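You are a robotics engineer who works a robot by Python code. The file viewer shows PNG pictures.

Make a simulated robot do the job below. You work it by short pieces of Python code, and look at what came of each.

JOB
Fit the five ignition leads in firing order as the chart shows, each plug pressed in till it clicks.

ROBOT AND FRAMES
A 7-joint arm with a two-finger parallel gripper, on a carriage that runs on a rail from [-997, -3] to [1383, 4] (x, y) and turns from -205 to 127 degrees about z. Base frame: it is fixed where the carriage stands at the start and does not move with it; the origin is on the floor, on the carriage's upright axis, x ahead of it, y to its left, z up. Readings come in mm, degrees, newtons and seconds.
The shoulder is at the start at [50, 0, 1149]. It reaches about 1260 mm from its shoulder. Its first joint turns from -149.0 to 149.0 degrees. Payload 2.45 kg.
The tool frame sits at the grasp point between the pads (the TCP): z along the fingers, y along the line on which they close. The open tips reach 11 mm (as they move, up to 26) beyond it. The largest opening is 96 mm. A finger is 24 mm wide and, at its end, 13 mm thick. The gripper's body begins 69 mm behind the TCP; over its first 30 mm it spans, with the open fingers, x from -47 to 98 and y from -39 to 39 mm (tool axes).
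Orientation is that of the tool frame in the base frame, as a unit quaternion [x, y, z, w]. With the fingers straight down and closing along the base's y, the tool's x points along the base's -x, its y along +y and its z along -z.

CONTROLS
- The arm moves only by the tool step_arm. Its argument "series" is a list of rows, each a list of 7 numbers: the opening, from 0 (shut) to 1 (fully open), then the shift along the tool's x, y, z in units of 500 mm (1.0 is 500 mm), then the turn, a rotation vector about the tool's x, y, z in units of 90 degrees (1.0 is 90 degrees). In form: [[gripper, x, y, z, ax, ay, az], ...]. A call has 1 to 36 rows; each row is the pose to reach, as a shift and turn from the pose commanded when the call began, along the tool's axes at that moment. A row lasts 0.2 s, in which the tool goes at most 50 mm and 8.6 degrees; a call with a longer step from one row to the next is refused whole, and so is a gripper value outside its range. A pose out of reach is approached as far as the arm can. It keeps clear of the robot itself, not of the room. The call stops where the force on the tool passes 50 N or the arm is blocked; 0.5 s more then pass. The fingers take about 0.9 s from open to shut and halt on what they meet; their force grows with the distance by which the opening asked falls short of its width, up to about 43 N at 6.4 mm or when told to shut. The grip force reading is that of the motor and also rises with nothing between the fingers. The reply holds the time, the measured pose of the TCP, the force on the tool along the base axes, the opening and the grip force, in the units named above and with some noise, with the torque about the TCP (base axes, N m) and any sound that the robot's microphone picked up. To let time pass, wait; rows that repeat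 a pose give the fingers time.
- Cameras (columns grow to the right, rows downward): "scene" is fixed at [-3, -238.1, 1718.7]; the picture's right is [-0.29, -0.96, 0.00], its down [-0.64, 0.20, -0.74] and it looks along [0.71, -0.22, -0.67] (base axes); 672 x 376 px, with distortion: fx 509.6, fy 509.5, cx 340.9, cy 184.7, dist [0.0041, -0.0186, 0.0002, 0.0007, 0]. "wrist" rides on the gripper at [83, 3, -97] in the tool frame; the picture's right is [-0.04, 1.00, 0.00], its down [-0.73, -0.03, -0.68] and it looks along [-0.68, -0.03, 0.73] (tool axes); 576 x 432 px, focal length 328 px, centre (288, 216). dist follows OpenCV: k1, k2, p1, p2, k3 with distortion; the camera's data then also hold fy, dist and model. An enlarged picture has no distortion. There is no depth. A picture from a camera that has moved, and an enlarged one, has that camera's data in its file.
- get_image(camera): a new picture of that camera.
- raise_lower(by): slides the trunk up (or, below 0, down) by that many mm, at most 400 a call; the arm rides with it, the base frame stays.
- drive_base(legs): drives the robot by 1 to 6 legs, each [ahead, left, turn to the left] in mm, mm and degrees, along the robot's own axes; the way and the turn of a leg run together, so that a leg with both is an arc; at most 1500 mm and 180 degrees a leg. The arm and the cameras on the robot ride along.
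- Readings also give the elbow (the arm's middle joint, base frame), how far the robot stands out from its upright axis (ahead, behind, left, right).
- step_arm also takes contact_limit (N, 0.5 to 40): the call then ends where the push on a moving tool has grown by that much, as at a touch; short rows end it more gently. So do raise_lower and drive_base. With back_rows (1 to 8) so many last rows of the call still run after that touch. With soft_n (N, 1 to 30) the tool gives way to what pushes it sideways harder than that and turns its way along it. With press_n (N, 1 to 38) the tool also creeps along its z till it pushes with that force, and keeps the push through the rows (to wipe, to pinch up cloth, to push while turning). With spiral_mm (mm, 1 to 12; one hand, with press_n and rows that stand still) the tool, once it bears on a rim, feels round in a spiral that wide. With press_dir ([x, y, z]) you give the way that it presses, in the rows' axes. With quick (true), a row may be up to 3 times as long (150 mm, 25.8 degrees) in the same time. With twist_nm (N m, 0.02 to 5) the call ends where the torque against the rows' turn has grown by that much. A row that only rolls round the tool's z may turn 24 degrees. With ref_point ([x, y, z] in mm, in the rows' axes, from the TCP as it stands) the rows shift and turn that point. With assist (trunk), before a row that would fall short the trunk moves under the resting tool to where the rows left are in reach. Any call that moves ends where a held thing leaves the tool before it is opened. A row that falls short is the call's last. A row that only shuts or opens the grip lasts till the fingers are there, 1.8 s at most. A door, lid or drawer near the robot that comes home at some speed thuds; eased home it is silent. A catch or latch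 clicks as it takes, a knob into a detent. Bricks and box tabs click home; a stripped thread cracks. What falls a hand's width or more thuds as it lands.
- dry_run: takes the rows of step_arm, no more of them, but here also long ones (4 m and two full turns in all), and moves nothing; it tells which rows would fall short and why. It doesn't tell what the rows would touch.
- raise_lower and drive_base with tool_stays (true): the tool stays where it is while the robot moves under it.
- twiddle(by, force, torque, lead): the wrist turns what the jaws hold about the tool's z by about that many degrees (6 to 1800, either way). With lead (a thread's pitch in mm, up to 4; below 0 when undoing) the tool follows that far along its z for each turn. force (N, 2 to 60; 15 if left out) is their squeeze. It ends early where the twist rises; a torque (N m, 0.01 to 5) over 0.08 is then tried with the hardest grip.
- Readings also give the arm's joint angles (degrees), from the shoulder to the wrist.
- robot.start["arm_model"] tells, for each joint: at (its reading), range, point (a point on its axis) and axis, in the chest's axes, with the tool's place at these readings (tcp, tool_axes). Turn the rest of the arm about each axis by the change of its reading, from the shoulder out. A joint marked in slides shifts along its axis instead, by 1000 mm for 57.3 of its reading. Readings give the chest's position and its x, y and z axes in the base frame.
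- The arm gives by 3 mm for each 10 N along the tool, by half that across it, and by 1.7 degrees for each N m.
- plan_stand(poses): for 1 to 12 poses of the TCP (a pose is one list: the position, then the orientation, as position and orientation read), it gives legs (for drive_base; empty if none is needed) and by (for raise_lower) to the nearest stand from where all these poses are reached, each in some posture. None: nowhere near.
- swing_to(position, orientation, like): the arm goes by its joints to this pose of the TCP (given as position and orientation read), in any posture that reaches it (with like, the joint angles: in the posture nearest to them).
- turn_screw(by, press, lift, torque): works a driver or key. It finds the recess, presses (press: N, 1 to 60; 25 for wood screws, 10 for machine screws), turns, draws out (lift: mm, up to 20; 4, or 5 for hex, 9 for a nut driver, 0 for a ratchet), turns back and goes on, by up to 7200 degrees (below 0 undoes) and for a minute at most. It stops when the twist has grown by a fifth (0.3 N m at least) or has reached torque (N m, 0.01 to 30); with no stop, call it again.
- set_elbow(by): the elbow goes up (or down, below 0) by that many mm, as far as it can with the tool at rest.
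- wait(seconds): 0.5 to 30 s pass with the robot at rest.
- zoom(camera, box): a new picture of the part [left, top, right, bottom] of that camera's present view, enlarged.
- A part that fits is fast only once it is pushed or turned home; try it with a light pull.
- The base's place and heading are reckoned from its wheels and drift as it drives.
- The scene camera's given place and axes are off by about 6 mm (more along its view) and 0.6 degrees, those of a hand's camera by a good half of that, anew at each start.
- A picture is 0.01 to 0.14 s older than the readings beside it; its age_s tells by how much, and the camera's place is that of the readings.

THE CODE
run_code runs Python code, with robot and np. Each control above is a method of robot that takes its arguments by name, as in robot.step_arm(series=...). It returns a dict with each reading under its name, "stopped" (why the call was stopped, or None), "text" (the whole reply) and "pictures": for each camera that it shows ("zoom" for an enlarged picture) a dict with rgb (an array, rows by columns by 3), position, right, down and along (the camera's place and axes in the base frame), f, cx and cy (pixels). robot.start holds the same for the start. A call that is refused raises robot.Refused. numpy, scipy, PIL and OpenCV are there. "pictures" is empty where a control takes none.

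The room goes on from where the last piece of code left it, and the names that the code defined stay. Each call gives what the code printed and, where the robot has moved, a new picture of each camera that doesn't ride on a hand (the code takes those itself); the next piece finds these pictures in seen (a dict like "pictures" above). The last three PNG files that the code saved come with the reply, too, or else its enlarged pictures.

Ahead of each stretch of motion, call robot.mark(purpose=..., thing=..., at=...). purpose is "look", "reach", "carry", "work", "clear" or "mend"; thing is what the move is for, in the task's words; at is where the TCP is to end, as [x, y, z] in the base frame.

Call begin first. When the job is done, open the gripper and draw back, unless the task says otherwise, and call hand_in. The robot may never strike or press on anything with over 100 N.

Request:
begin()

```text
The code runs in /workdir/runs/start0.
t: 0.0
position: [228.9, -713.1, 1124.0]
orientation: [0.0, 1.0, 0.0, 0.0]
force: [0.0, 1.0, 0.4]
moment: [0.01, -0.01, 0.05]
width: 95.9
finger_force: 0.1
joint angles: [76.0, 104.5, 8.6, 8.6, 0.0, -104.5, -76.0]
elbow: [203.1, -621.6, 1315.9]
trunk travel left (down, up): [-654.0, 56.0]
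robot x, y, heading: [0.0, -2.2, -0.1]
stands out: [1593.0, 1208.0, 286.0, 783.0]
chest position: [-0.4, -0.1, 1150.1]
chest axes: [[1.0, 0.0, 0.0], [0.0, 1.0, 0.0], [0.0, 0.0, 1.0]]
at 0 s; pictures: scene
```

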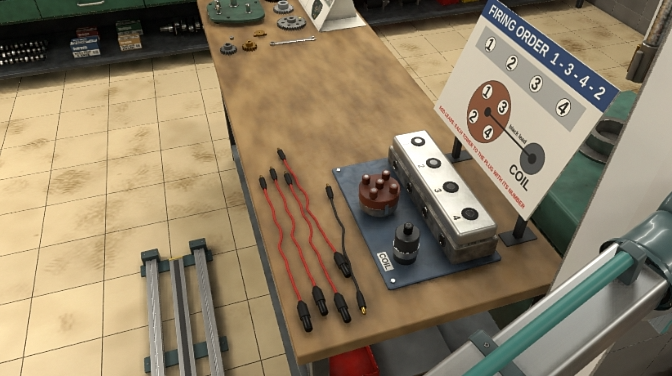

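```python
import json
print({k:(v if k!='pictures' else list(v.keys())) for k,v in robot.start.items()})
from PIL import Image
def save(p,name): Image.fromarray(p['rgb']).save(name)
z=robot.zoom(camera='scene',box=[420,0,640,230]); save(z['pictures']['zoom'],'z1.png')
z=robot.zoom(camera='scene',box=[330,120,510,300]); save(z['pictures']['zoom'],'z2.png')
z=robot.zoom(camera='scene',box=[230,135,400,345]); save(z['pictures']['zoom'],'z3.png')
print({k:(v if k!='rgb' else v.shape) for k,v in z['pictures']['zoom'].items()})
print(z['text'])
```

```text
{'stopped': None, 'text': 't: 0.0\nposition: [228.9, -713.1, 1124.0]\norientation: [0.0, 1.0, 0.0, 0.0]\nforce: [0.0, 1.0, 0.4]\nmoment: [0.01, -0.01, 0.05]\nwidth: 95.9\nfinger_force: 0.1\njoint angles: [76.0, 104.5, 8.6, 8.6, 0.0, -104.5, -76.0]\nelbow: [203.1, -621.6, 1315.9]\ntrunk travel left (down, up): [-654.0, 56.0]\nrobot x, y, heading: [0.0, -2.2, -0.1]\nstands out: [1593.0, 1208.0, 286.0, 783.0]\nchest position: [-0.4, -0.1, 1150.1]\nchest axes: [[1.0, 0.0, 0.0], [0.0, 1.0, 0.0], [0.0, 0.0, 1.0]]', 't': 0.0, 'position': [228.9, -713.1, 1124.0], 'orientation': [0.0, 1.0, 0.0, 0.0], 'force': [0.0, 1.0, 0.4], 'moment': [0.01, -0.01, 0.05], 'width': 95.9, 'finger_force': 0.1, 'joint angles': [76.0, 104.5, 8.6, 8.6, 0.0, -104.5, -76.0], 'elbow': [203.1, -621.6, 1315.9], 'trunk travel left (down, up)': [-654.0, 56.0], 'robot x, y, heading': [0.0, -2.2, -0.1], 'stands out': [1593.0, 1208.0, 286.0, 783.0], 'chest position': [-0.4, -0.1, 1150.1], 'chest axes': [[1.0, 0.0, 0.0], [0.0, 1.0, 0.0], [0.0, 0.0, 1.0]], 'pictures': ['scene', 'wrist'], 'arm_model': {'at': [75.97, 104.54, 8.6, 8.6, 0.0, -104.54, -75.97], 'range': [[-147.0, 147.0], [38.0, 138.0], [0.0, 17.0], [0.0, 17.0], [-164.0, 164.0], [-115.0, 115.0], [-172.0, 172.0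]], 'point': [[50.0, 0.0, -130.0], [50.0, 0.0, 0.0], [165.0, -460.3, 123.0], [205.0, -620.0, 165.8], [205.0, -620.0, 165.8], [228.4, -713.9, 190.9], [228.4, -713.9, 125.9]], 'axis': [[0.0, 0.0, -1.0], [-0.9702, -0.2425, 0.0], [0.2347, -0.9391, 0.2511], [0.2347, -0.9391, 0.2511], [0.2347, -0.9391, 0.2511], [-0.9702, -0.2424, 0.0], [0.0, 0.0, -1.0]], 'slides': [False, False, True, True, False, False, False], 'tcp': [228.4, -713.9, -25.7], 'tool_axes': [[-1.0, 0.0, 0.0], [0.0, 1.0, 0.0], [0.0, 0.0, -1.0]]}}
{'position': array([  -3. , -238.1, 1718.7]), 'right': array([-0.2921, -0.9564,  0.    ]), 'down': array([-0.6395,  0.1953, -0.7436]), 'along': array([ 0.7111, -0.2172, -0.6687]), 'f': 916.4, 'cx': 382.5, 'cy': 89.3, 'age_s': 0.071, 'rgb': (378, 672, 3)}
1.80 times; it has an f, cx and cy of its own
at 0 s; pictures: z1.png, z2.png, z3.png
```

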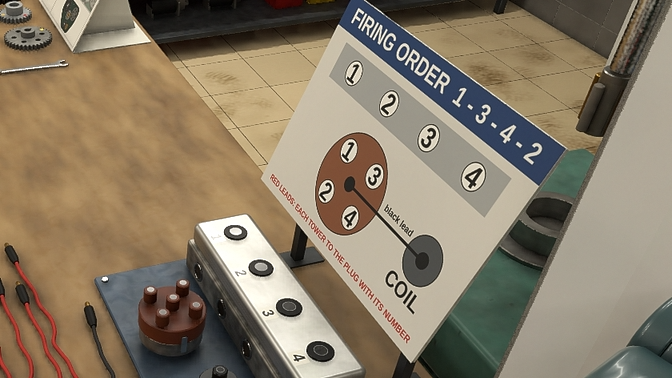

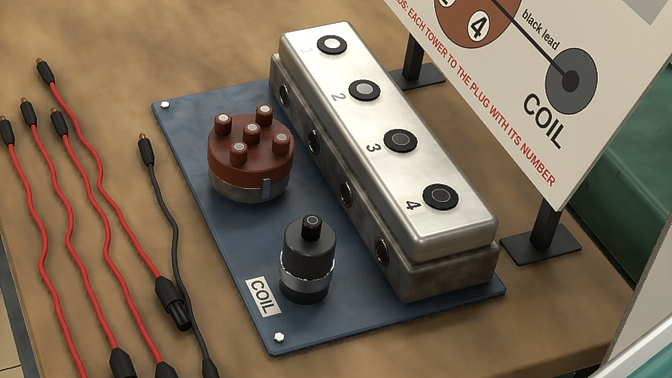

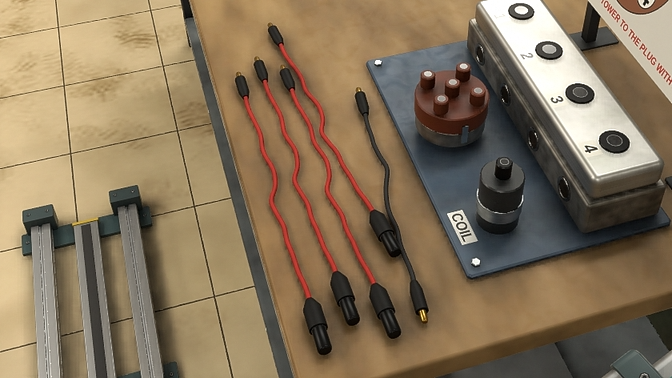

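```python
w=robot.get_image(camera='wrist'); save(w['pictures']['wrist'],'w0.png'); print({k:(v if k!='rgb' else v.shape) for k,v in w['pictures']['wrist'].items()})
z=robot.zoom(camera='scene',box=[280,245,392,335]); save(z['pictures']['zoom'],'z1.png')
z=robot.zoom(camera='scene',box=[245,140,357,210]); save(z['pictures']['zoom'],'z2.png')
print(robot.start['pictures']['scene'].keys())
```

```text
{'position': array([ 144.6, -710.7, 1221. ]), 'right': array([ 0.0412,  0.9992, -0.0012]), 'down': array([ 0.7322, -0.0293,  0.6805]), 'along': array([ 0.6798, -0.0289, -0.7328]), 'f': 327.5, 'cx': 288.0, 'cy': 216.0, 'age_s': 0.03, 'rgb': (432, 576, 3)}
dict_keys(['position', 'right', 'down', 'along', 'f', 'cx', 'cy', 'fy', 'dist', 'model', 'age_s', 'rgb'])
at 0 s; pictures: w0.png, z1.png, z2.png
```

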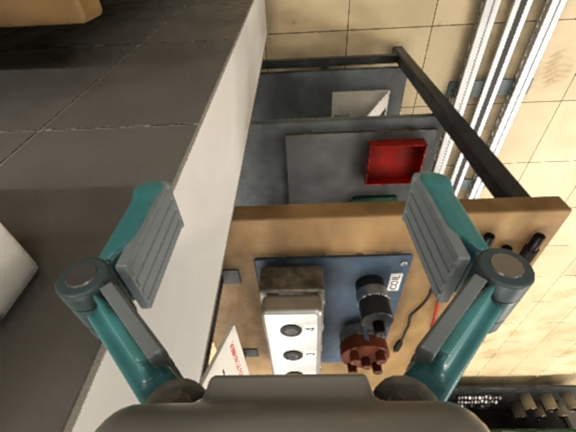

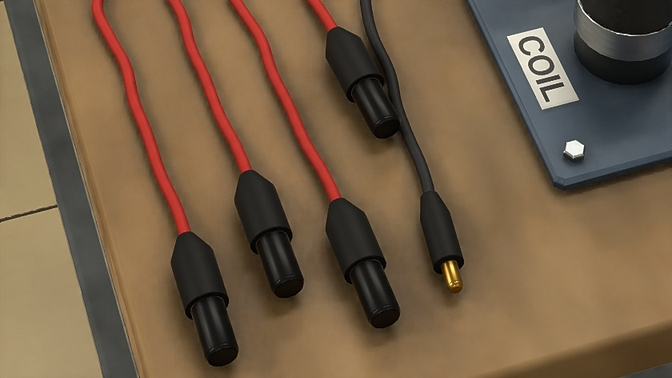

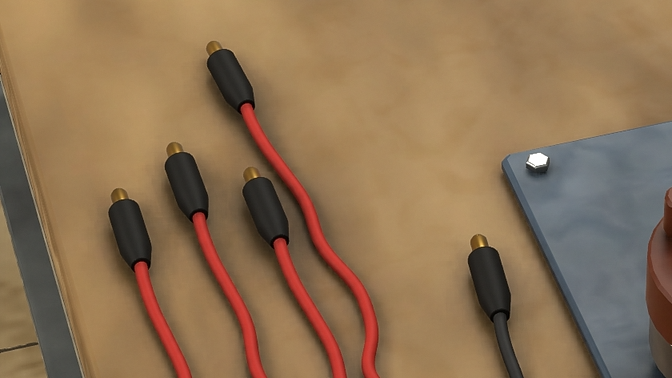

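```python
z=robot.zoom(camera='scene',box=[330,160,442,223]); save(z['pictures']['zoom'],'z1.png')
z=robot.zoom(camera='scene',box=[350,210,462,273]); save(z['pictures']['zoom'],'z2.png')
z=robot.zoom(camera='scene',box=[385,125,505,230]); save(z['pictures']['zoom'],'z3.png')
```

```text
at 0 s; pictures: z1.png, z2.png, z3.png
```

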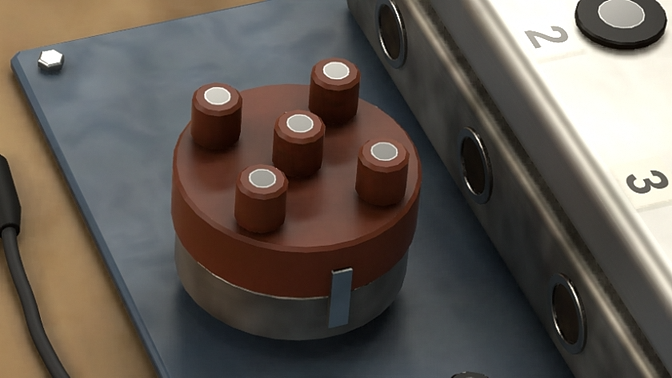

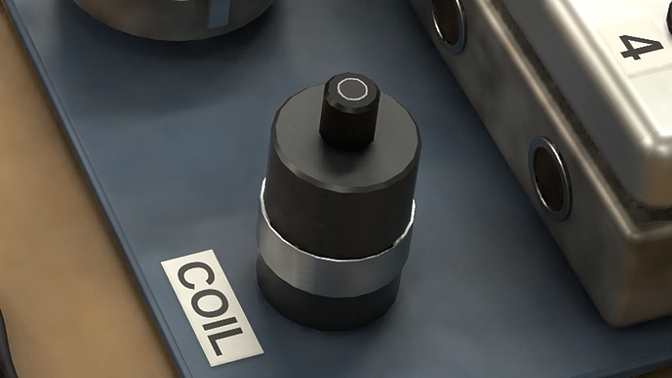

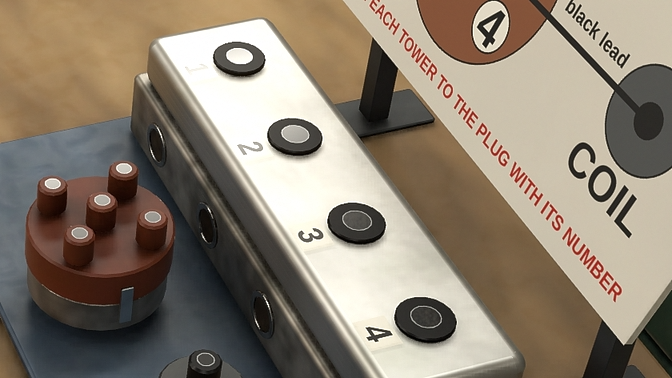

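```python
import cv2, pickle
def Z(cam,box,name=None):
    p=robot.zoom(camera=cam,box=box)['pictures']['zoom']
    if name: save(p,name)
    return p
wz1=Z('wrist',[320,255,448,383],'z1.png')
wz2=Z('wrist',[235,245,365,383],'z2.png')
wz3=Z('wrist',[420,190,576,330],'z3.png')
for p in (wz1,wz2,wz3): print({k:(v if k!='rgb' else v.shape) for k,v in p.items()})
```

```text
{'position': array([ 144.6, -710.7, 1221. ]), 'right': array([ 0.0412,  0.9992, -0.0012]), 'down': array([ 0.7322, -0.0293,  0.6805]), 'along': array([ 0.6798, -0.0289, -0.7328]), 'f': 1105.2, 'cx': -36.0, 'cy': -131.6, 'age_s': 0.03, 'rgb': (432, 576, 3)}
{'position': array([ 144.6, -710.7, 1221. ]), 'right': array([ 0.0412,  0.9992, -0.0012]), 'down': array([ 0.7322, -0.0293,  0.6805]), 'along': array([ 0.6798, -0.0289, -0.7328]), 'f': 1025.1, 'cx': 250.4, 'cy': -90.8, 'age_s': 0.03, 'rgb': (432, 576, 3)}
{'position': array([ 144.6, -710.7, 1221. ]), 'right': array([ 0.0412,  0.9992, -0.0012]), 'down': array([ 0.7322, -0.0293,  0.6805]), 'along': array([ 0.6798, -0.0289, -0.7328]), 'f': 1010.5, 'cx': -312.7, 'cy': 80.2, 'age_s': 0.03, 'rgb': (432, 576, 3)}
at 0 s; pictures: z1.png, z2.png, z3.png
```

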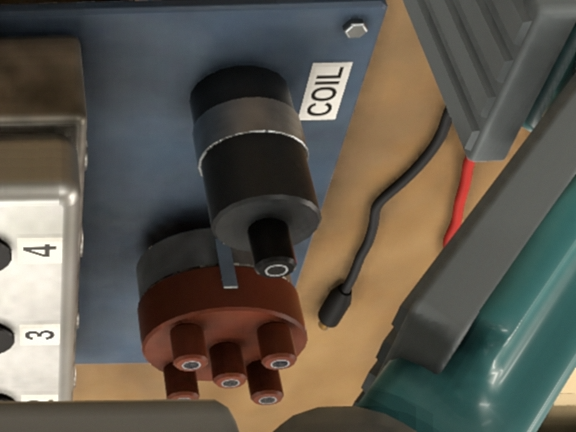

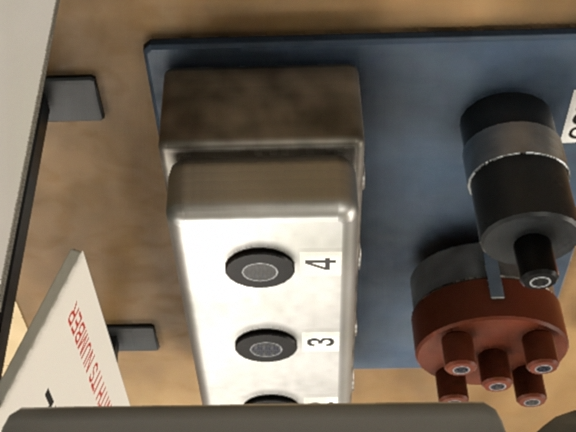

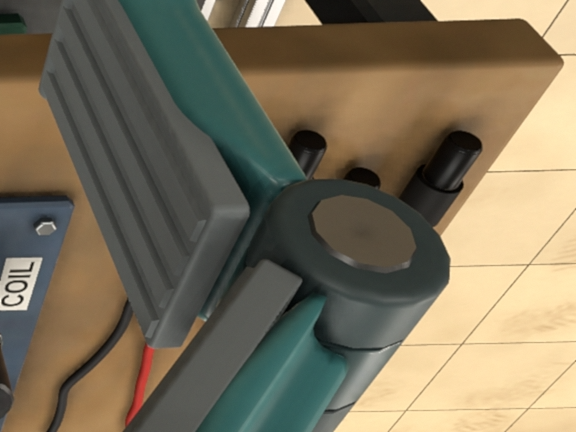

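```python
def ray(p,u,v):
    d=np.array(p['along'])+np.array(p['right'])*(u-p['cx'])/p['f']+np.array(p['down'])*(v-p['cy'])/p['f']
    return np.array(p['position'],float), d/np.linalg.norm(d)
def tri(obs):
    A=np.zeros((3,3));b=np.zeros(3);rs=[]
    for p,u,v in obs:
        o,d=ray(p,u,v);M=np.eye(3)-np.outer(d,d);A+=M;b+=M@o;rs.append((o,M))
    x=np.linalg.solve(A,b)
    return x,[round(float(np.linalg.norm(M@(x-o))),1) for o,M in rs]
def onz(p,u,v,z):
    o,d=ray(p,u,v);return o+d*(z-o[2])/d[2]
def proj(p,X):
    r=np.array(X,float)-p['position'];z=r@p['along']
    return np.array([p['cx']+p['f']*(r@p['right'])/z,p['cy']+p['f']*(r@p['down'])/z])
np.set_printoptions(precision=1,suppress=True,linewidth=160)
sD=Z('scene',[330,160,442,223]); sC=Z('scene',[350,210,462,273]); sE=Z('scene',[385,125,505,230])
sB=Z('scene',[280,245,392,335]); sT=Z('scene',[245,140,357,210])
P={}
for n,o in dict(center=[(sD,299.5,123),(wz1,231,382)], tA=[(sD,262,178),(wz1,279,363)], tB=[(sD,384,151),(wz1,190,364)], tC=[(sD,217,96),(wz1,266,399)],
  coil=[(sC,352,89),(wz1,276,270)], w4=[(sE,426,318),(wz2,260,271)], w3=[(sE,356,220),(wz2,265,349)], bolt=[(sB,574,149),(wz1,356,29)],
  blacktip=[(sT,478,238),(wz1,324,328)], boot=[(sB,222,356),(wz3,463,140)]).items():
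    x,e=tri(o);P[n]=x;print(n,x,e)
```

```text
center [ 806.2 -580.3  950. ] [3.8, 3.8]
tA [ 781.6 -556.2  949.8] [3.9, 3.9]
tB [ 783.3 -606.   948.8] [4.0, 4.0]
tC [ 831.4 -556.1  949.6] [4.4, 4.4]
coil [ 645.2 -581.9  964.3] [2.9, 2.9]
w4 [ 647.  -724.4  954.1] [3.7, 3.7]
w3 [ 737.5 -724.   954.5] [4.5, 4.5]
bolt [ 589.2 -531.4  867.3] [1.3, 1.3]
blacktip [ 919.9 -486.4  867.1] [4.6, 4.6]
boot [ 526.8 -336.5  868.3] [1.2, 1.2]
at 0 s; pictures: 016_zoom.png, 017_zoom.png, 018_zoom.png
```

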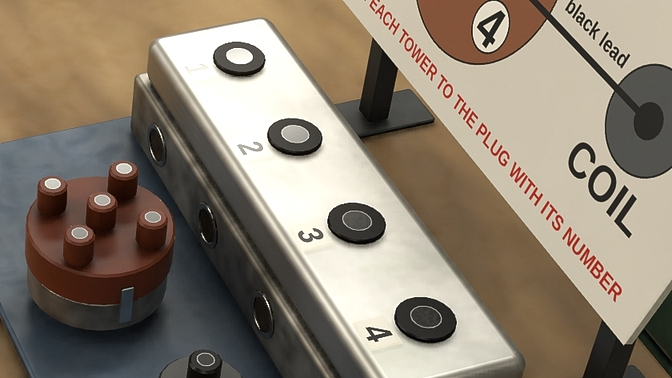

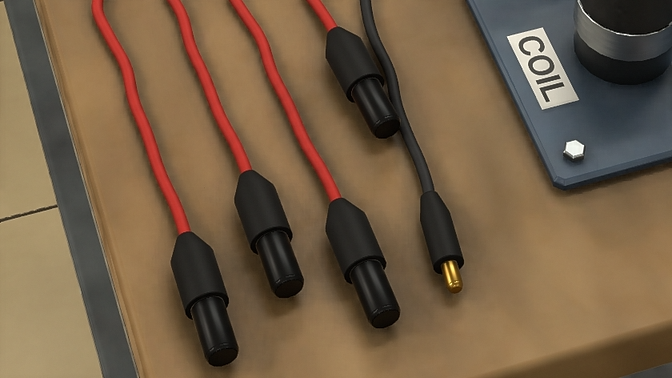

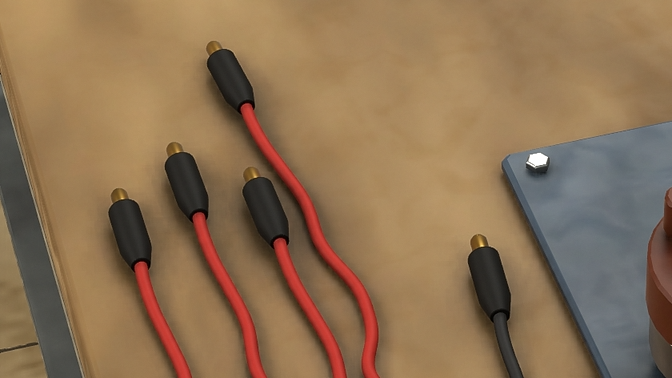

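```python
zt=857
for n,(u,v) in dict(w1=(239,56),w2=(295,133),w3=(356,220),w4=(426,318)).items(): print(n,onz(sE,u,v,954))
for n,(u,v) in dict(c=(299.5,123),A=(262,178),B=(384,151),C=(217,96),D=(336,70)).items(): print(n,onz(sD,u,v,950))
print('small: tip, body front, body back')
for n,pts in dict(L1=[(118,190),(123,203),(142,264)],L2=[(174,144),(180,157),(199,215)],L3=[(250,168),(257,182),(281,241)],L4=[(213,42),(219,55),(247,106)],K=[(478,236),(483,252),(500,316)]).items():
    X=[onz(sT,u,v,zt+9) for u,v in pts];print(n,*X, np.linalg.norm(X[0]-X[2]))
print('boots: tip, shoulder, back')
for n,pts in dict(L1=[(222,355),(206,303),(184,235)],L2=[(288,287),(270,237),(247,173)],L3=[(384,317),(363,265),(336,200)],L4=[(385,127),(364,83),(334,31)],K=[(455,290),(448,262),(429,193)]).items():
    X=[onz(sB,u,v,zt+12) for u,v in pts];print(n,*X, np.linalg.norm(X[0]-X[2]))
# widths
def wid(p,a,b,z): return np.linalg.norm(onz(p,*a,z)-onz(p,*b,z))
print('boot body',wid(sB,(176,275),(219,264),zt+12),'boot nose',wid(sB,(198,330),(230,322),zt+12),'small',wid(sT,(113,230),(144,222),zt+9),'pin',wid(sB,(444,277),(460,273),zt+9),'cable',wid(sB,(147,160),(162,156),zt+4))
print('tower',wid(sD,(274,128),(325,125),946),'hole',wid(sD,(286,123),(313,123),950),'cap',wid(sD,(173,170),(421,170),930),'well',wid(sE,(410,318),(442,318),954),'wellring',wid(sE,(395,320),(457,320),954))
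sc=robot.start['pictures']['scene']
for n,(u,v) in dict(corner=(298,360),edge=(230,130),far=(200,10),right=(548,290),foot1=(518,237),foot2=(457,155)).items(): print(n,onz(sc,u,v,zt))
```

```text
w1 [ 910.7 -717.3  954. ]
w2 [ 822.8 -719.   954. ]
w3 [ 733.7 -719.4  954. ]
w4 [ 643.7 -720.5  954. ]
c [ 802.  -576.8  950. ]
A [ 777.  -552.7  950. ]
B [ 777.8 -601.7  950. ]
C [ 825.9 -552.   950. ]
D [ 827.  -601.1  950. ]
small: tip, body front, body back
L1 [ 998.2 -329.3  866. ] [ 988.3 -329.8  866. ] [ 943.5 -330.5  866. ] 54.71607416456138
L2 [1023.9 -361.3  866. ] [1013.5 -362.1  866. ] [ 969.4 -362.4  866. ] 54.566317656243925
L3 [ 995.7 -392.6  866. ] [ 984.7 -393.5  866. ] [ 940.3 -395.1  866. ] 55.444560635526614
L4 [1097.2 -395.7  866. ] [1085.9 -396.4  866. ] [1042.1 -401.2  866. ] 55.39883974154423
K [ 917.  -483.5  866. ] [ 905.6 -482.7  866. ] [ 862.1 -478.3  866. ] 55.10934060101836
boots: tip, shoulder, back
L1 [ 525.6 -336.1  869. ] [ 554.2 -335.8  869. ] [ 593.5 -334.8  869. ] 67.95080643329919
L2 [ 551.4 -374.2  869. ] [ 580.5 -373.5  869. ] [ 619.6 -372.6  869. ] 68.21521872556013
L3 [ 523.1 -412.   869. ] [ 552.7 -411.   869. ] [ 591.7 -409.5  869. ] 68.67865632152093
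L4 [ 626.6 -445.2  869. ] [ 656.2 -443.4  869. ] [ 693.5 -438.7  869. ] 67.2050533624594
K [ 527.2 -447.8  869. ] [ 542.7 -449.6  869. ] [ 582.5 -453.5  869. ] 55.59069319586566
boot body 20.66177464261783 boot nose 15.006112746030352 small 14.933135699947966 pin 7.871062179641215 cable 7.6403354893812185
tower 19.625573734739152 hole 10.257723607369583 cap 95.02906163585769 well 18.779918862551693 wellring 36.34461105565204
corner [ 477.7 -302.9  857. ]
edge [1231. -282.  857.]
far [2102.6 -279.2  857. ]
right [ 479.3 -830.7  857. ]
foot1 [ 626.2 -850.6  857. ]
foot2 [ 936.5 -853.3  857. ]
at 0 s; pictures: none, as the robot has not moved
```

```python
fl=Z('wrist',[40,160,240,320],'z1.png'); fr=Z('wrist',[360,160,560,320],'z2.png')
ch=Z('scene',[435,30,615,215],'z3.png')
for p in (fl,fr): print({k:(v if k!='rgb' else v.shape) for k,v in p.items()})
print([m for m in dir(robot) if not m.startswith('_')])
```

```text
{'position': array([ 144.6, -710.7, 1221. ]), 'right': array([ 0.,  1., -0.]), 'down': array([ 0.7, -0. ,  0.7]), 'along': array([ 0.7, -0. , -0.7]), 'f': 884.2, 'cx': 687.6, 'cy': 151.2, 'age_s': 0.03, 'rgb': (432, 576, 3)}
{'position': array([ 144.6, -710.7, 1221. ]), 'right': array([ 0.,  1., -0.]), 'down': array([ 0.7, -0. ,  0.7]), 'along': array([ 0.7, -0. , -0.7]), 'f': 884.2, 'cx': -176.4, 'cy': 151.2, 'age_s': 0.03, 'rgb': (432, 576, 3)}
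['Refused', 'start']
at 0 s; pictures: z1.png, z2.png, z3.png
```

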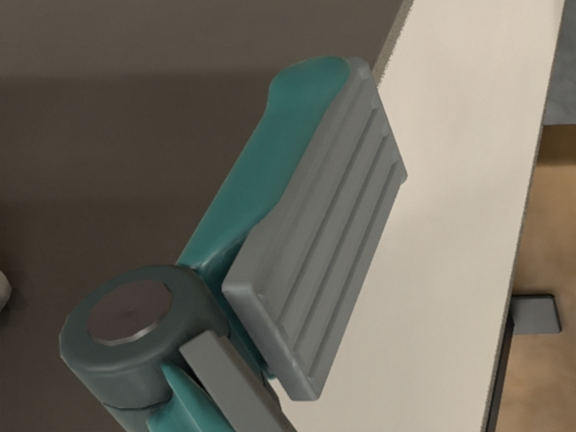

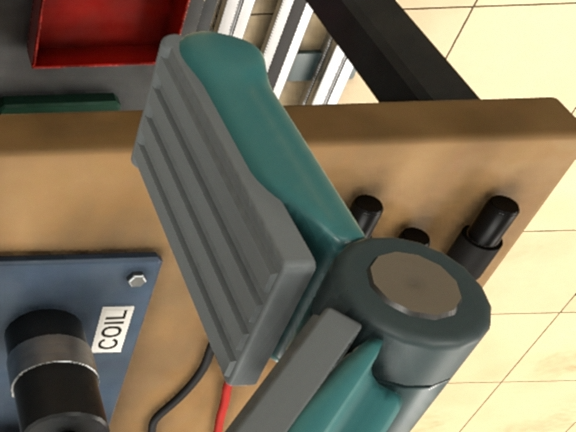

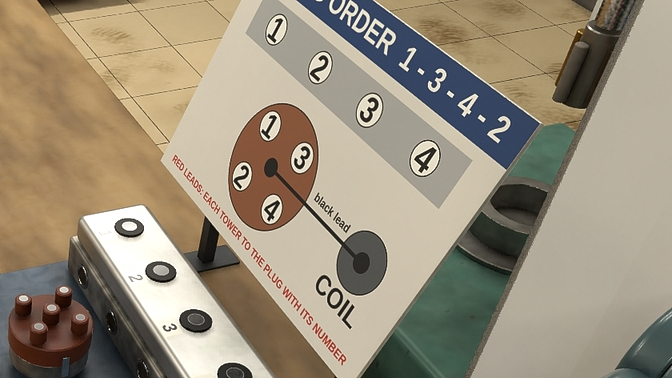

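```python
from scipy.spatial.transform import Rotation as Rot
np.set_printoptions(precision=2,suppress=True,linewidth=160)
R0=Rot.from_quat(robot.start['orientation']).as_matrix(); p0=np.array(robot.start['position'])
def toolray(p,u,v,R,t):
    o,d=ray(p,u,v); return R.T@(o-t),R.T@d
for p,y,pts in ((fl,-48,[(368,63),(408,177),(318,399),(252,288)]),(fr,48,[(163,38),(132,160),(224,382),(284,265)])):
    for u,v in pts:
        o,d=toolray(p,u,v,R0,p0); print(y,o+d*(y-o[1])/d[1])
for p,pts in ((fl,[(116,311),(62,345),(275,80)]),(fr,[(416,285),(490,320),(263,55)])):
    for u,v in pts:
        o,d=toolray(p,u,v,R0,p0); print('hinge',o+d*(12-o[0])/d[0])
# chart rectify
src=np.float32([[358,0],[567,153],[413,362],[262,178]])
zc=Z('scene',[420,0,640,230])
H=cv2.getPerspectiveTransform(src,np.float32([[0,0],[600,0],[600,450],[0,450]]))
Image.fromarray(cv2.warpPerspective(zc['rgb'],H,(600,450))).save('chart.png')
for u,v in src:
    o,d=ray(zc,u,v); print(o+d*(-845-o[1])/d[1], o+d*(-900-o[1])/d[1])
```

```text
-48 [  7.25 -48.     7.18]
-48 [-16.02 -48.     6.88]
-48 [-11.87 -48.   -36.98]
-48 [ 10.21 -48.   -36.89]
48 [ 7.72 48.    7.38]
48 [-15.87  48.     6.74]
48 [-13.23  48.   -36.07]
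48 [  9.91  48.   -36.6 ]
hinge [ 12.   -60.2  -40.94]
hinge [ 12.   -63.76 -45.05]
hinge [ 12.   -56.82  -2.42]
hinge [ 12.    58.61 -41.27]
hinge [ 12.    63.48 -45.68]
hinge [12.   57.25 -2.94]
[ 903.82 -845.   1296.42] [ 986.   -900.   1258.15]
[ 517.53 -845.   1300.65] [ 564.71 -900.   1262.76]
[ 613.27 -845.    925.18] [ 669.12 -900.    853.26]
[1081.91 -845.    916.53] [1180.23 -900.    843.83]
at 0 s; pictures: chart.png
```

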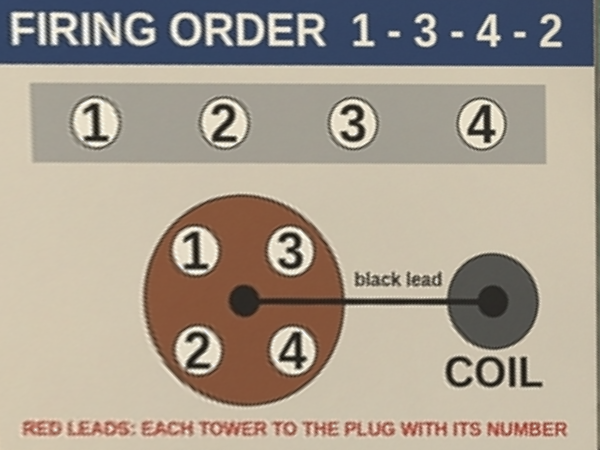

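```python
UP=np.array([0,0,1.])
def nrm(v): v=np.array(v,float); return v/np.linalg.norm(v)
def hdir(deg): return np.array([np.cos(np.radians(deg)),np.sin(np.radians(deg)),0])
def Rpick(az,th,cfg):
    a=hdir(az);c,s=np.cos(np.radians(th)),np.sin(np.radians(th))
    t=c*a-s*UP; x=(-s*a-c*UP)*(1 if cfg=='U' else -1)
    return np.column_stack([x,np.cross(t,x),t])
def Rins(side,th,cfg):   # side: azimuth from the socket toward the hand
    h=hdir(side);c,s=np.cos(np.radians(th)),np.sin(np.radians(th))
    t=-s*h-c*UP; x=(s*UP-c*h)*(1 if cfg=='U' else -1)
    return np.column_stack([x,np.cross(t,x),t])
def ik(p,R,sh):
    w=np.array(p)-216.6*R[:,2]; d=w-np.array(sh); L=np.linalg.norm(d); d=d/L
    az=np.degrees(np.arctan2(d[1],d[0])); el=np.degrees(np.arcsin(d[2]))
    side=np.cross(UP,d);side/=np.linalg.norm(side); dn=np.cross(side,d)*(1 if np.cross(side,d)[2]<0 else -1)
    t=R[:,2]; pitch=np.degrees(np.arccos(t@d)); roll=np.degrees(np.arctan2(t@side,t@dn))
    ax=nrm(np.cross(d,t)); r7=np.degrees(np.arctan2(R[:,0]@ax,-(R[:,0]@np.cross(ax,t))))
    return dict(L=round(L),az=round(az),el=round(el),pitch=round(pitch),roll=round(roll),r7=round(r7))
print(ik(p0,R0,[50,0,1150]))
poses={'Kp':([878,-481,886],Rpick(-6,60,'U')),'L4':([1058,-398,886],Rpick(5,60,'U')),'L1':([960,-330,886],Rpick(0,60,'U')),'L1hi':([960,-330,950],Rpick(0,60,'U')),
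'cen':([820,-572,985],Rins(20,60,'U')),'cenhi':([820,-572,1020],Rins(20,60,'U')),'D':([845,-598,985],Rins(15,60,'U')),'Dhi':([845,-598,1050],Rins(15,60,'U')),'B':([765,-610,985],Rins(205,60,'U')),'A':([770,-540,985],Rins(100,60,'U')),
'b180':([590,-336,886],Rpick(180,45,'D')),'b180hi':([590,-336,960],Rpick(180,45,'D')),'b150':([640,-420,886],Rpick(150,45,'D')),'b150hi':([640,-420,960],Rpick(150,45,'D')),'b130':([640,-400,886],Rpick(130,45,'D')),
'w1':([905,-721,985],Rins(180,45,'D')),'w4':([637,-721,985],Rins(165,45,'D'))}
for sh in ([450,0,1150],[480,0,1205],[550,0,1205],[620,0,1205]):
    print(sh)
    for n,(p,R) in poses.items(): print('  ',n,ik(p,R,sh))
w0=robot.start['pictures']['wrist']
print(onz(w0,267,35,0))
```

```text
{'L': 760, 'az': -76, 'el': 15, 'pitch': 105, 'roll': 0, 'r7': -104}
[450, 0, 1150]
   Kp {'L': 574, 'az': -56, 'el': -8, 'pitch': 64, 'roll': 25, 'r7': -123}
   L4 {'L': 650, 'az': -39, 'el': -7, 'pitch': 63, 'roll': 23, 'r7': -129}
   L1 {'L': 525, 'az': -39, 'el': -8, 'pitch': 59, 'roll': 22, 'r7': -133}
   L1hi {'L': 520, 'az': -39, 'el': -1, 'pitch': 66, 'roll': 20, 'r7': -136}
   cen {'L': 748, 'az': -43, 'el': -4, 'pitch': 111, 'roll': -56, 'r7': -108}
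   cenhi {'L': 746, 'az': -43, 'el': -2, 'pitch': 112, 'roll': -56, 'r7': -106}
   D {'L': 798, 'az': -44, 'el': -4, 'pitch': 114, 'roll': -54, 'r7': -111}
   Dhi {'L': 796, 'az': -44, 'el': 1, 'pitch': 117, 'roll': -56, 'r7': -106}
   B {'L': 707, 'az': -78, 'el': -5, 'pitch': 99, 'roll': 59, 'r7': 101}
   A {'L': 460, 'az': -51, 'el': -7, 'pitch': 36, 'roll': -46, 'r7': -56}
   b180 {'L': 459, 'az': -49, 'el': -14, 'pitch': 106, 'roll': -34, 'r7': -130}
   b180hi {'L': 447, 'az': -49, 'el': -5, 'pitch': 114, 'roll': -36, 'r7': -125}
   b150 {'L': 602, 'az': -57, 'el': -11, 'pitch': 119, 'roll': -22, 'r7': -149}
   b150hi {'L': 593, 'az': -57, 'el': -4, 'pitch': 126, 'roll': -23, 'r7': -146}
   b130 {'L': 603, 'az': -61, 'el': -11, 'pitch': 124, 'roll': -9, 'r7': -167}
   w1 {'L': 782, 'az': -67, 'el': -1, 'pitch': 74, 'roll': 43, 'r7': -106}
   w4 {'L': 683, 'az': -87, 'el': -1, 'pitch': 76, 'roll': 44, 'r7': -102}
[480, 0, 1205]
   Kp {'L': 568, 'az': -58, 'el': -13, 'pitch': 60, 'roll': 27, 'r7': -117}
   L4 {'L': 636, 'az': -41, 'el': -12, 'pitch': 59, 'roll': 25, 'r7': -125}
   L1 {'L': 514, 'az': -42, 'el': -15, 'pitch': 54, 'roll': 24, 'r7': -128}
   L1hi {'L': 502, 'az': -42, 'el': -8, 'pitch': 61, 'roll': 22, 'r7': -131}
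   cen {'L': 733, 'az': -45, 'el': -9, 'pitch': 107, 'roll': -55, 'r7': -111}
   cenhi {'L': 728, 'az': -45, 'el': -6, 'pitch': 109, 'roll': -56, 'r7': -109}
   D {'L': 783, 'az': -45, 'el': -8, 'pitch': 111, 'roll': -53, 'r7': -113}
   Dhi {'L': 776, 'az': -45, 'el': -3, 'pitch': 114, 'roll': -55, 'r7': -109}
   B {'L': 708, 'az': -81, 'el': -9, 'pitch': 99, 'roll': 58, 'r7': 106}
   A {'L': 453, 'az': -54, 'el': -14, 'pitch': 29, 'roll': -52, 'r7': -62}
   b180 {'L': 458, 'az': -52, 'el': -21, 'pitch': 99, 'roll': -34, 'r7': -132}
   b180hi {'L': 437, 'az': -52, 'el': -12, 'pitch': 106, 'roll': -35, 'r7': -127}
   b150 {'L': 600, 'az': -59, 'el': -16, 'pitch': 113, 'roll': -22, 'r7': -149}
   b150hi {'L': 584, 'az': -59, 'el': -9, 'pitch': 120, 'roll': -24, 'r7': -146}
   b130 {'L': 602, 'az': -63, 'el': -16, 'pitch': 118, 'roll': -11, 'r7': -165}
   w1 {'L': 773, 'az': -69, 'el': -5, 'pitch': 72, 'roll': 44, 'r7': -101}
   w4 {'L': 685, 'az': -89, 'el': -6, 'pitch': 75, 'roll': 45, 'r7': -97}
[550, 0, 1205]
   Kp {'L': 535, 'az': -65, 'el': -14, 'pitch': 62, 'roll': 29, 'r7': -111}
   L4 {'L': 586, 'az': -46, 'el': -13, 'pitch': 60, 'roll': 27, 'r7': -119}
   L1 {'L': 466, 'az': -48, 'el': -16, 'pitch': 55, 'roll': 27, 'r7': -121}
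   L1hi {'L': 452, 'az': -48, 'el': -9, 'pitch': 62, 'roll': 25, 'r7': -125}
   cen {'L': 685, 'az': -49, 'el': -9, 'pitch': 103, 'roll': -56, 'r7': -109}
   cenhi {'L': 680, 'az': -49, 'el': -6, 'pitch': 105, 'roll': -57, 'r7': -107}
   D {'L': 736, 'az': -49, 'el': -9, 'pitch': 107, 'roll': -55, 'r7': -111}
   Dhi {'L': 729, 'az': -49, 'el': -4, 'pitch': 110, 'roll': -56, 'r7': -107}
   B {'L': 700, 'az': -86, 'el': -9, 'pitch': 103, 'roll': 56, 'r7': 109}
   A {'L': 417, 'az': -62, 'el': -16, 'pitch': 22, 'roll': -45, 'r7': -52}
   b180 {'L': 422, 'az': -60, 'el': -23, 'pitch': 93, 'roll': -38, 'r7': -127}
   b180hi {'L': 398, 'az': -60, 'el': -13, 'pitch': 100, 'roll': -39, 'r7': -121}
   b150 {'L': 569, 'az': -66, 'el': -17, 'pitch': 110, 'roll': -26, 'r7': -143}
   b150hi {'L': 552, 'az': -66, 'el': -10, 'pitch': 117, 'roll': -28, 'r7': -140}
   b130 {'L': 575, 'az': -70, 'el': -17, 'pitch': 116, 'roll': -16, 'r7': -159}
   w1 {'L': 752, 'az': -74, 'el': -5, 'pitch': 75, 'roll': 45, 'r7': -98}
   w4 {'L': 687, 'az': -95, 'el': -6, 'pitch': 79, 'roll': 45, 'r7': -93}
[620, 0, 1205]
   Kp {'L': 510, 'az': -72, 'el': -15, 'pitch': 65, 'roll': 30, 'r7': -103}
   L4 {'L': 541, 'az': -51, 'el': -14, 'pitch': 61, 'roll': 28, 'r7': -113}
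   L1 {'L': 424, 'az': -55, 'el': -18, 'pitch': 57, 'roll': 29, 'r7': -112}
   L1hi {'L': 409, 'az': -55, 'el': -9, 'pitch': 65, 'roll': 27, 'r7': -117}
   cen {'L': 642, 'az': -53, 'el': -10, 'pitch': 99, 'roll': -57, 'r7': -107}
   cenhi {'L': 637, 'az': -53, 'el': -7, 'pitch': 101, 'roll': -58, 'r7': -104}
   D {'L': 692, 'az': -54, 'el': -9, 'pitch': 103, 'roll': -56, 'r7': -109}
   Dhi {'L': 685, 'az': -54, 'el': -4, 'pitch': 106, 'roll': -57, 'r7': -105}
   B {'L': 699, 'az': -92, 'el': -9, 'pitch': 108, 'roll': 54, 'r7': 112}
   A {'L': 390, 'az': -72, 'el': -17, 'pitch': 15, 'roll': -28, 'r7': -31}
   b180 {'L': 394, 'az': -70, 'el': -25, 'pitch': 86, 'roll': -42, 'r7': -121}
   b180hi {'L': 369, 'az': -70, 'el': -14, 'pitch': 93, 'roll': -42, 'r7': -114}
   b150 {'L': 545, 'az': -73, 'el': -18, 'pitch': 106, 'roll': -30, 'r7': -138}
   b150hi {'L': 528, 'az': -73, 'el': -10, 'pitch': 113, 'roll': -31, 'r7': -133}
   b130 {'L': 556, 'az': -77, 'el': -17, 'pitch': 113, 'roll': -20, 'r7': -152}
   w1 {'L': 736, 'az': -80, 'el': -5, 'pitch': 79, 'roll': 45, 'r7': -94}
   w4 {'L': 697, 'az': -101, 'el': -6, 'pitch': 83, 'roll': 45, 'r7': -89}
[ 444.66 -795.25    0.  ]
at 0 s; pictures: none, as the robot has not moved
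```

```python
from scipy.interpolate import PchipInterpolator
from scipy.spatial.transform import Slerp
S={'r':robot.start,'g':1.0}
def upd(r): S['r']=r; return r
def cur():
    r=S['r']; return np.array(r['position'],float),Rot.from_quat(r['orientation']).as_matrix()
def show(r=None):
    r=r or S['r']
    keys=['t','position','orientation','force','moment','width','finger_force','joint angles','stopped']
    print(' | '.join(f"{k}: {r.get(k)}" for k in keys))
    for l in r['text'].split('\n'):
        if not any(l.startswith(k) for k in keys+['elbow','trunk','robot x','stands','chest']): print('   >',l)
def mkrows(wps,step=38,ang=7,minrows=2,hold=0,ease=True):
    # wps: list of (p,R,g); smooth path from the present pose through them
    p0,R0=cur()
    Ps=[p0]+[np.array(w[0],float) for w in wps]; Rs=[R0]+[w[1] for w in wps]; Gs=[S['g']]+[w[2] for w in wps]
    d=[max(np.linalg.norm(Ps[i+1]-Ps[i])/step,np.degrees(Rot.from_matrix(Rs[i].T@Rs[i+1]).magnitude())/ang,1e-3) for i in range(len(wps))]
    s=np.r_[0,np.cumsum(d)]
    fp=PchipInterpolator(s,np.array(Ps)) if len(wps)>1 else (lambda x:Ps[0]+(Ps[1]-Ps[0])*x/s[-1])
    fr=Slerp(s,Rot.from_matrix(np.array(Rs)))
    n=max(minrows,int(np.ceil(s[-1]))+(2 if ease and s[-1]>1.5 else 0))
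    while True:
        v=np.ones(n)
        if ease and n>=5: v[0]=v[-1]=0.35; v[1]=v[-2]=0.75
        elif ease and n>=3: v[0]=v[-1]=0.6
        u=np.minimum(np.cumsum(v)/v.sum()*s[-1],s[-1])
        pp=[p0]+[fp(x) for x in u]; rr=[R0]+[fr(x).as_matrix() for x in u]
        if all(np.linalg.norm(pp[i+1]-pp[i])<min(48,step*1.25) and np.degrees(Rot.from_matrix(rr[i].T@rr[i+1]).magnitude())<8.3 for i in range(n)): break
        n+=1
    rows=[[float(np.clip(np.interp(x,s,Gs),0,1)),*map(float,R0.T@(p-p0)/500),*map(float,Rot.from_matrix(R0.T@R).as_rotvec()/(np.pi/2))] for x,p,R in zip(u,pp[1:],rr[1:])]
    return rows+[rows[-1]]*hold
def go(wps,step=38,ang=7,minrows=2,hold=0,ease=True,**kw):
    rows=mkrows(wps,step,ang,minrows,hold,ease)
    r=upd(robot.step_arm(series=rows,**kw)); S['g']=wps[-1][2]; show(r); return r
def dry(wps,**kw):
    r=robot.dry_run(series=mkrows(wps,**kw)); print(r['text'])
shots=[]
def shot(tag):
    w=robot.get_image(camera='wrist'); p=w['pictures']['wrist']; p['tool']=cur(); p['tag']=tag; shots.append(p); return p
robot.mark(purpose='reach',thing='black lead, its far plug',at=[655,-540,1125])
go([([185,-540,1070],R0,1.0)])
r=upd(robot.raise_lower(by=54)); show(r)
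r=upd(robot.drive_base(legs=[[470,0,0]])); print(r['text'])
w1=shot('over'); save(w1,'w.png')
```

```text
t: 2.0 | position: [185.1, -540.9, 1069.1] | orientation: [0.0, 1.0, -0.001, 0.0] | force: [0.5, 0.4, -0.4] | moment: [-0.01, -0.01, -0.01] | width: 95.9 | finger_force: 0.0 | joint angles: [76.0, 103.8, 3.3, 3.3, 0.0, -103.7, -76.0] | stopped: None
   > joints allow a turn about the tool's z of: [240.0, -90.0]
t: 3.2 | position: [184.6, -541.1, 1122.8] | orientation: [0.0, 1.0, 0.0, 0.0] | force: [0.6, -0.2, -0.4] | moment: [0.01, 0.03, -0.04] | width: 95.9 | finger_force: 0.2 | joint angles: [76.0, 103.7, 3.3, 3.3, 0.0, -103.7, -76.0] | stopped: None
t: 6.3
position: [657.6, -539.4, 1123.0]
orientation: [-0.002, 1.0, 0.0, -0.001]
force: [-0.1, -0.1, 0.0]
moment: [0.01, 0.0, 0.0]
width: 95.9
finger_force: 0.1
joint angles: [76.0, 103.8, 3.3, 3.3, 0.0, -103.8, -76.0]
elbow: [632.5, -444.7, 1316.5]
trunk travel left (down, up): [-708.0, 2.0]
robot x, y, heading: [468.7, 2.6, 0.3]
stands out: [1124.0, 1676.0, 286.0, 610.0]
chest position: [467.8, 1.1, 1203.0]
chest axes: [[1.0, 0.0056, -0.0003], [-0.0056, 1.0, 0.0], [0.0003, 0.0, 1.0]]
at 6 s; pictures: scene, w.png
```

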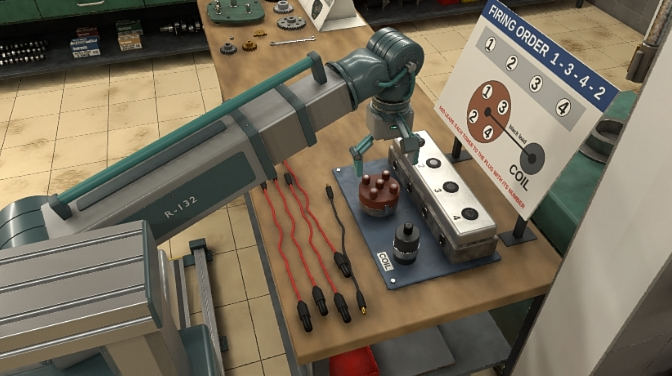

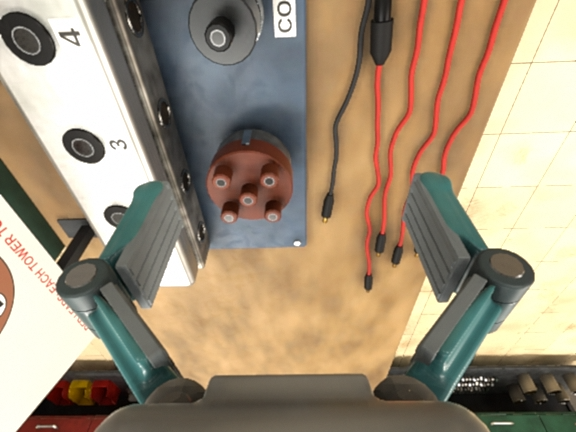

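```python
def ZC(cam,c,mag=6,name=None):
    W,H=(576,432) if cam=='wrist' else (672,376)
    w,h=W/mag,H/mag
    l=min(max(c[0]-w/2,0),W-w);t=min(max(c[1]-h/2,0),H-h)
    p=Z(cam,[int(round(l)),int(round(t)),int(round(l+w)),int(round(t+h))],name); p['tool']=cur(); p['cam']=cam; return p
a_d=ZC('wrist',(247,197),6,'z1.png'); a_c=ZC('wrist',(225,36),6); a_4=ZC('wrist',(48,40),6); a_3=ZC('wrist',(85,146),6); a_k=ZC('wrist',(325,222),6,'z2.png'); a_2=ZC('wrist',(116,216),6)
a_s=ZC('wrist',(385,260),6)
Image.fromarray(np.vstack([np.hstack([a_c['rgb'],a_4['rgb']]),np.hstack([a_3['rgb'],a_s['rgb']])])).save('z3.png')
```

```text
at 6 s; pictures: z1.png, z2.png, z3.png
```

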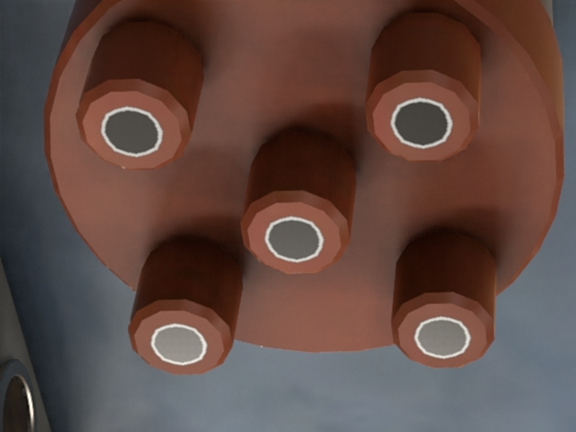

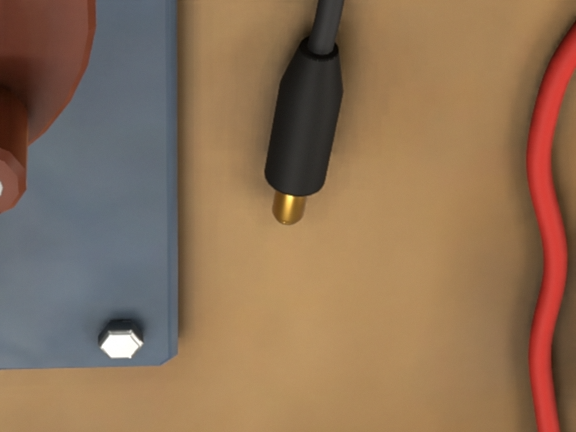

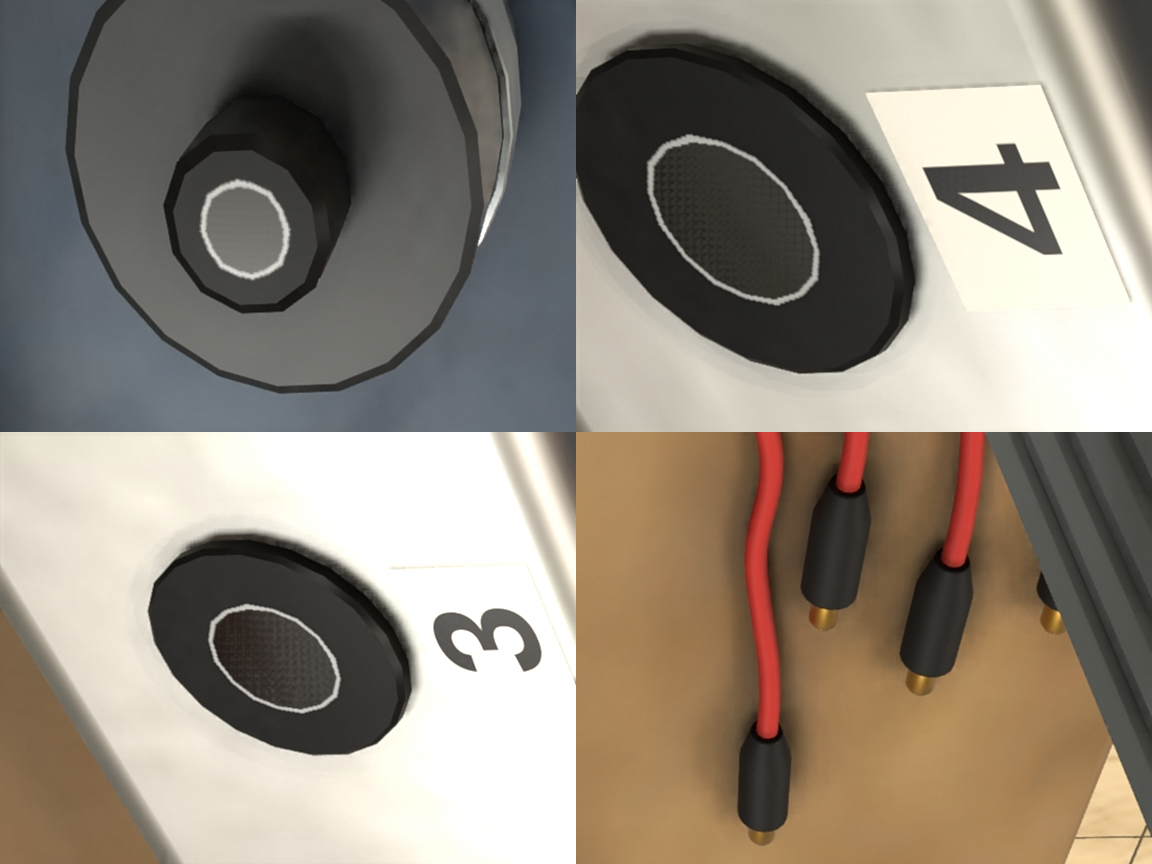

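```python
g_s=ZC('scene',(388,150),5,'z1.png')
g_l=ZC('wrist',(85,275),6); g_r=ZC('wrist',(512,266),6)
Image.fromarray(np.hstack([g_l['rgb'],g_r['rgb']])).save('z2.png')
g_h=Z('scene',[320,20,460,190],'z3.png')
```

```text
at 6 s; pictures: z1.png, z2.png, z3.png
```

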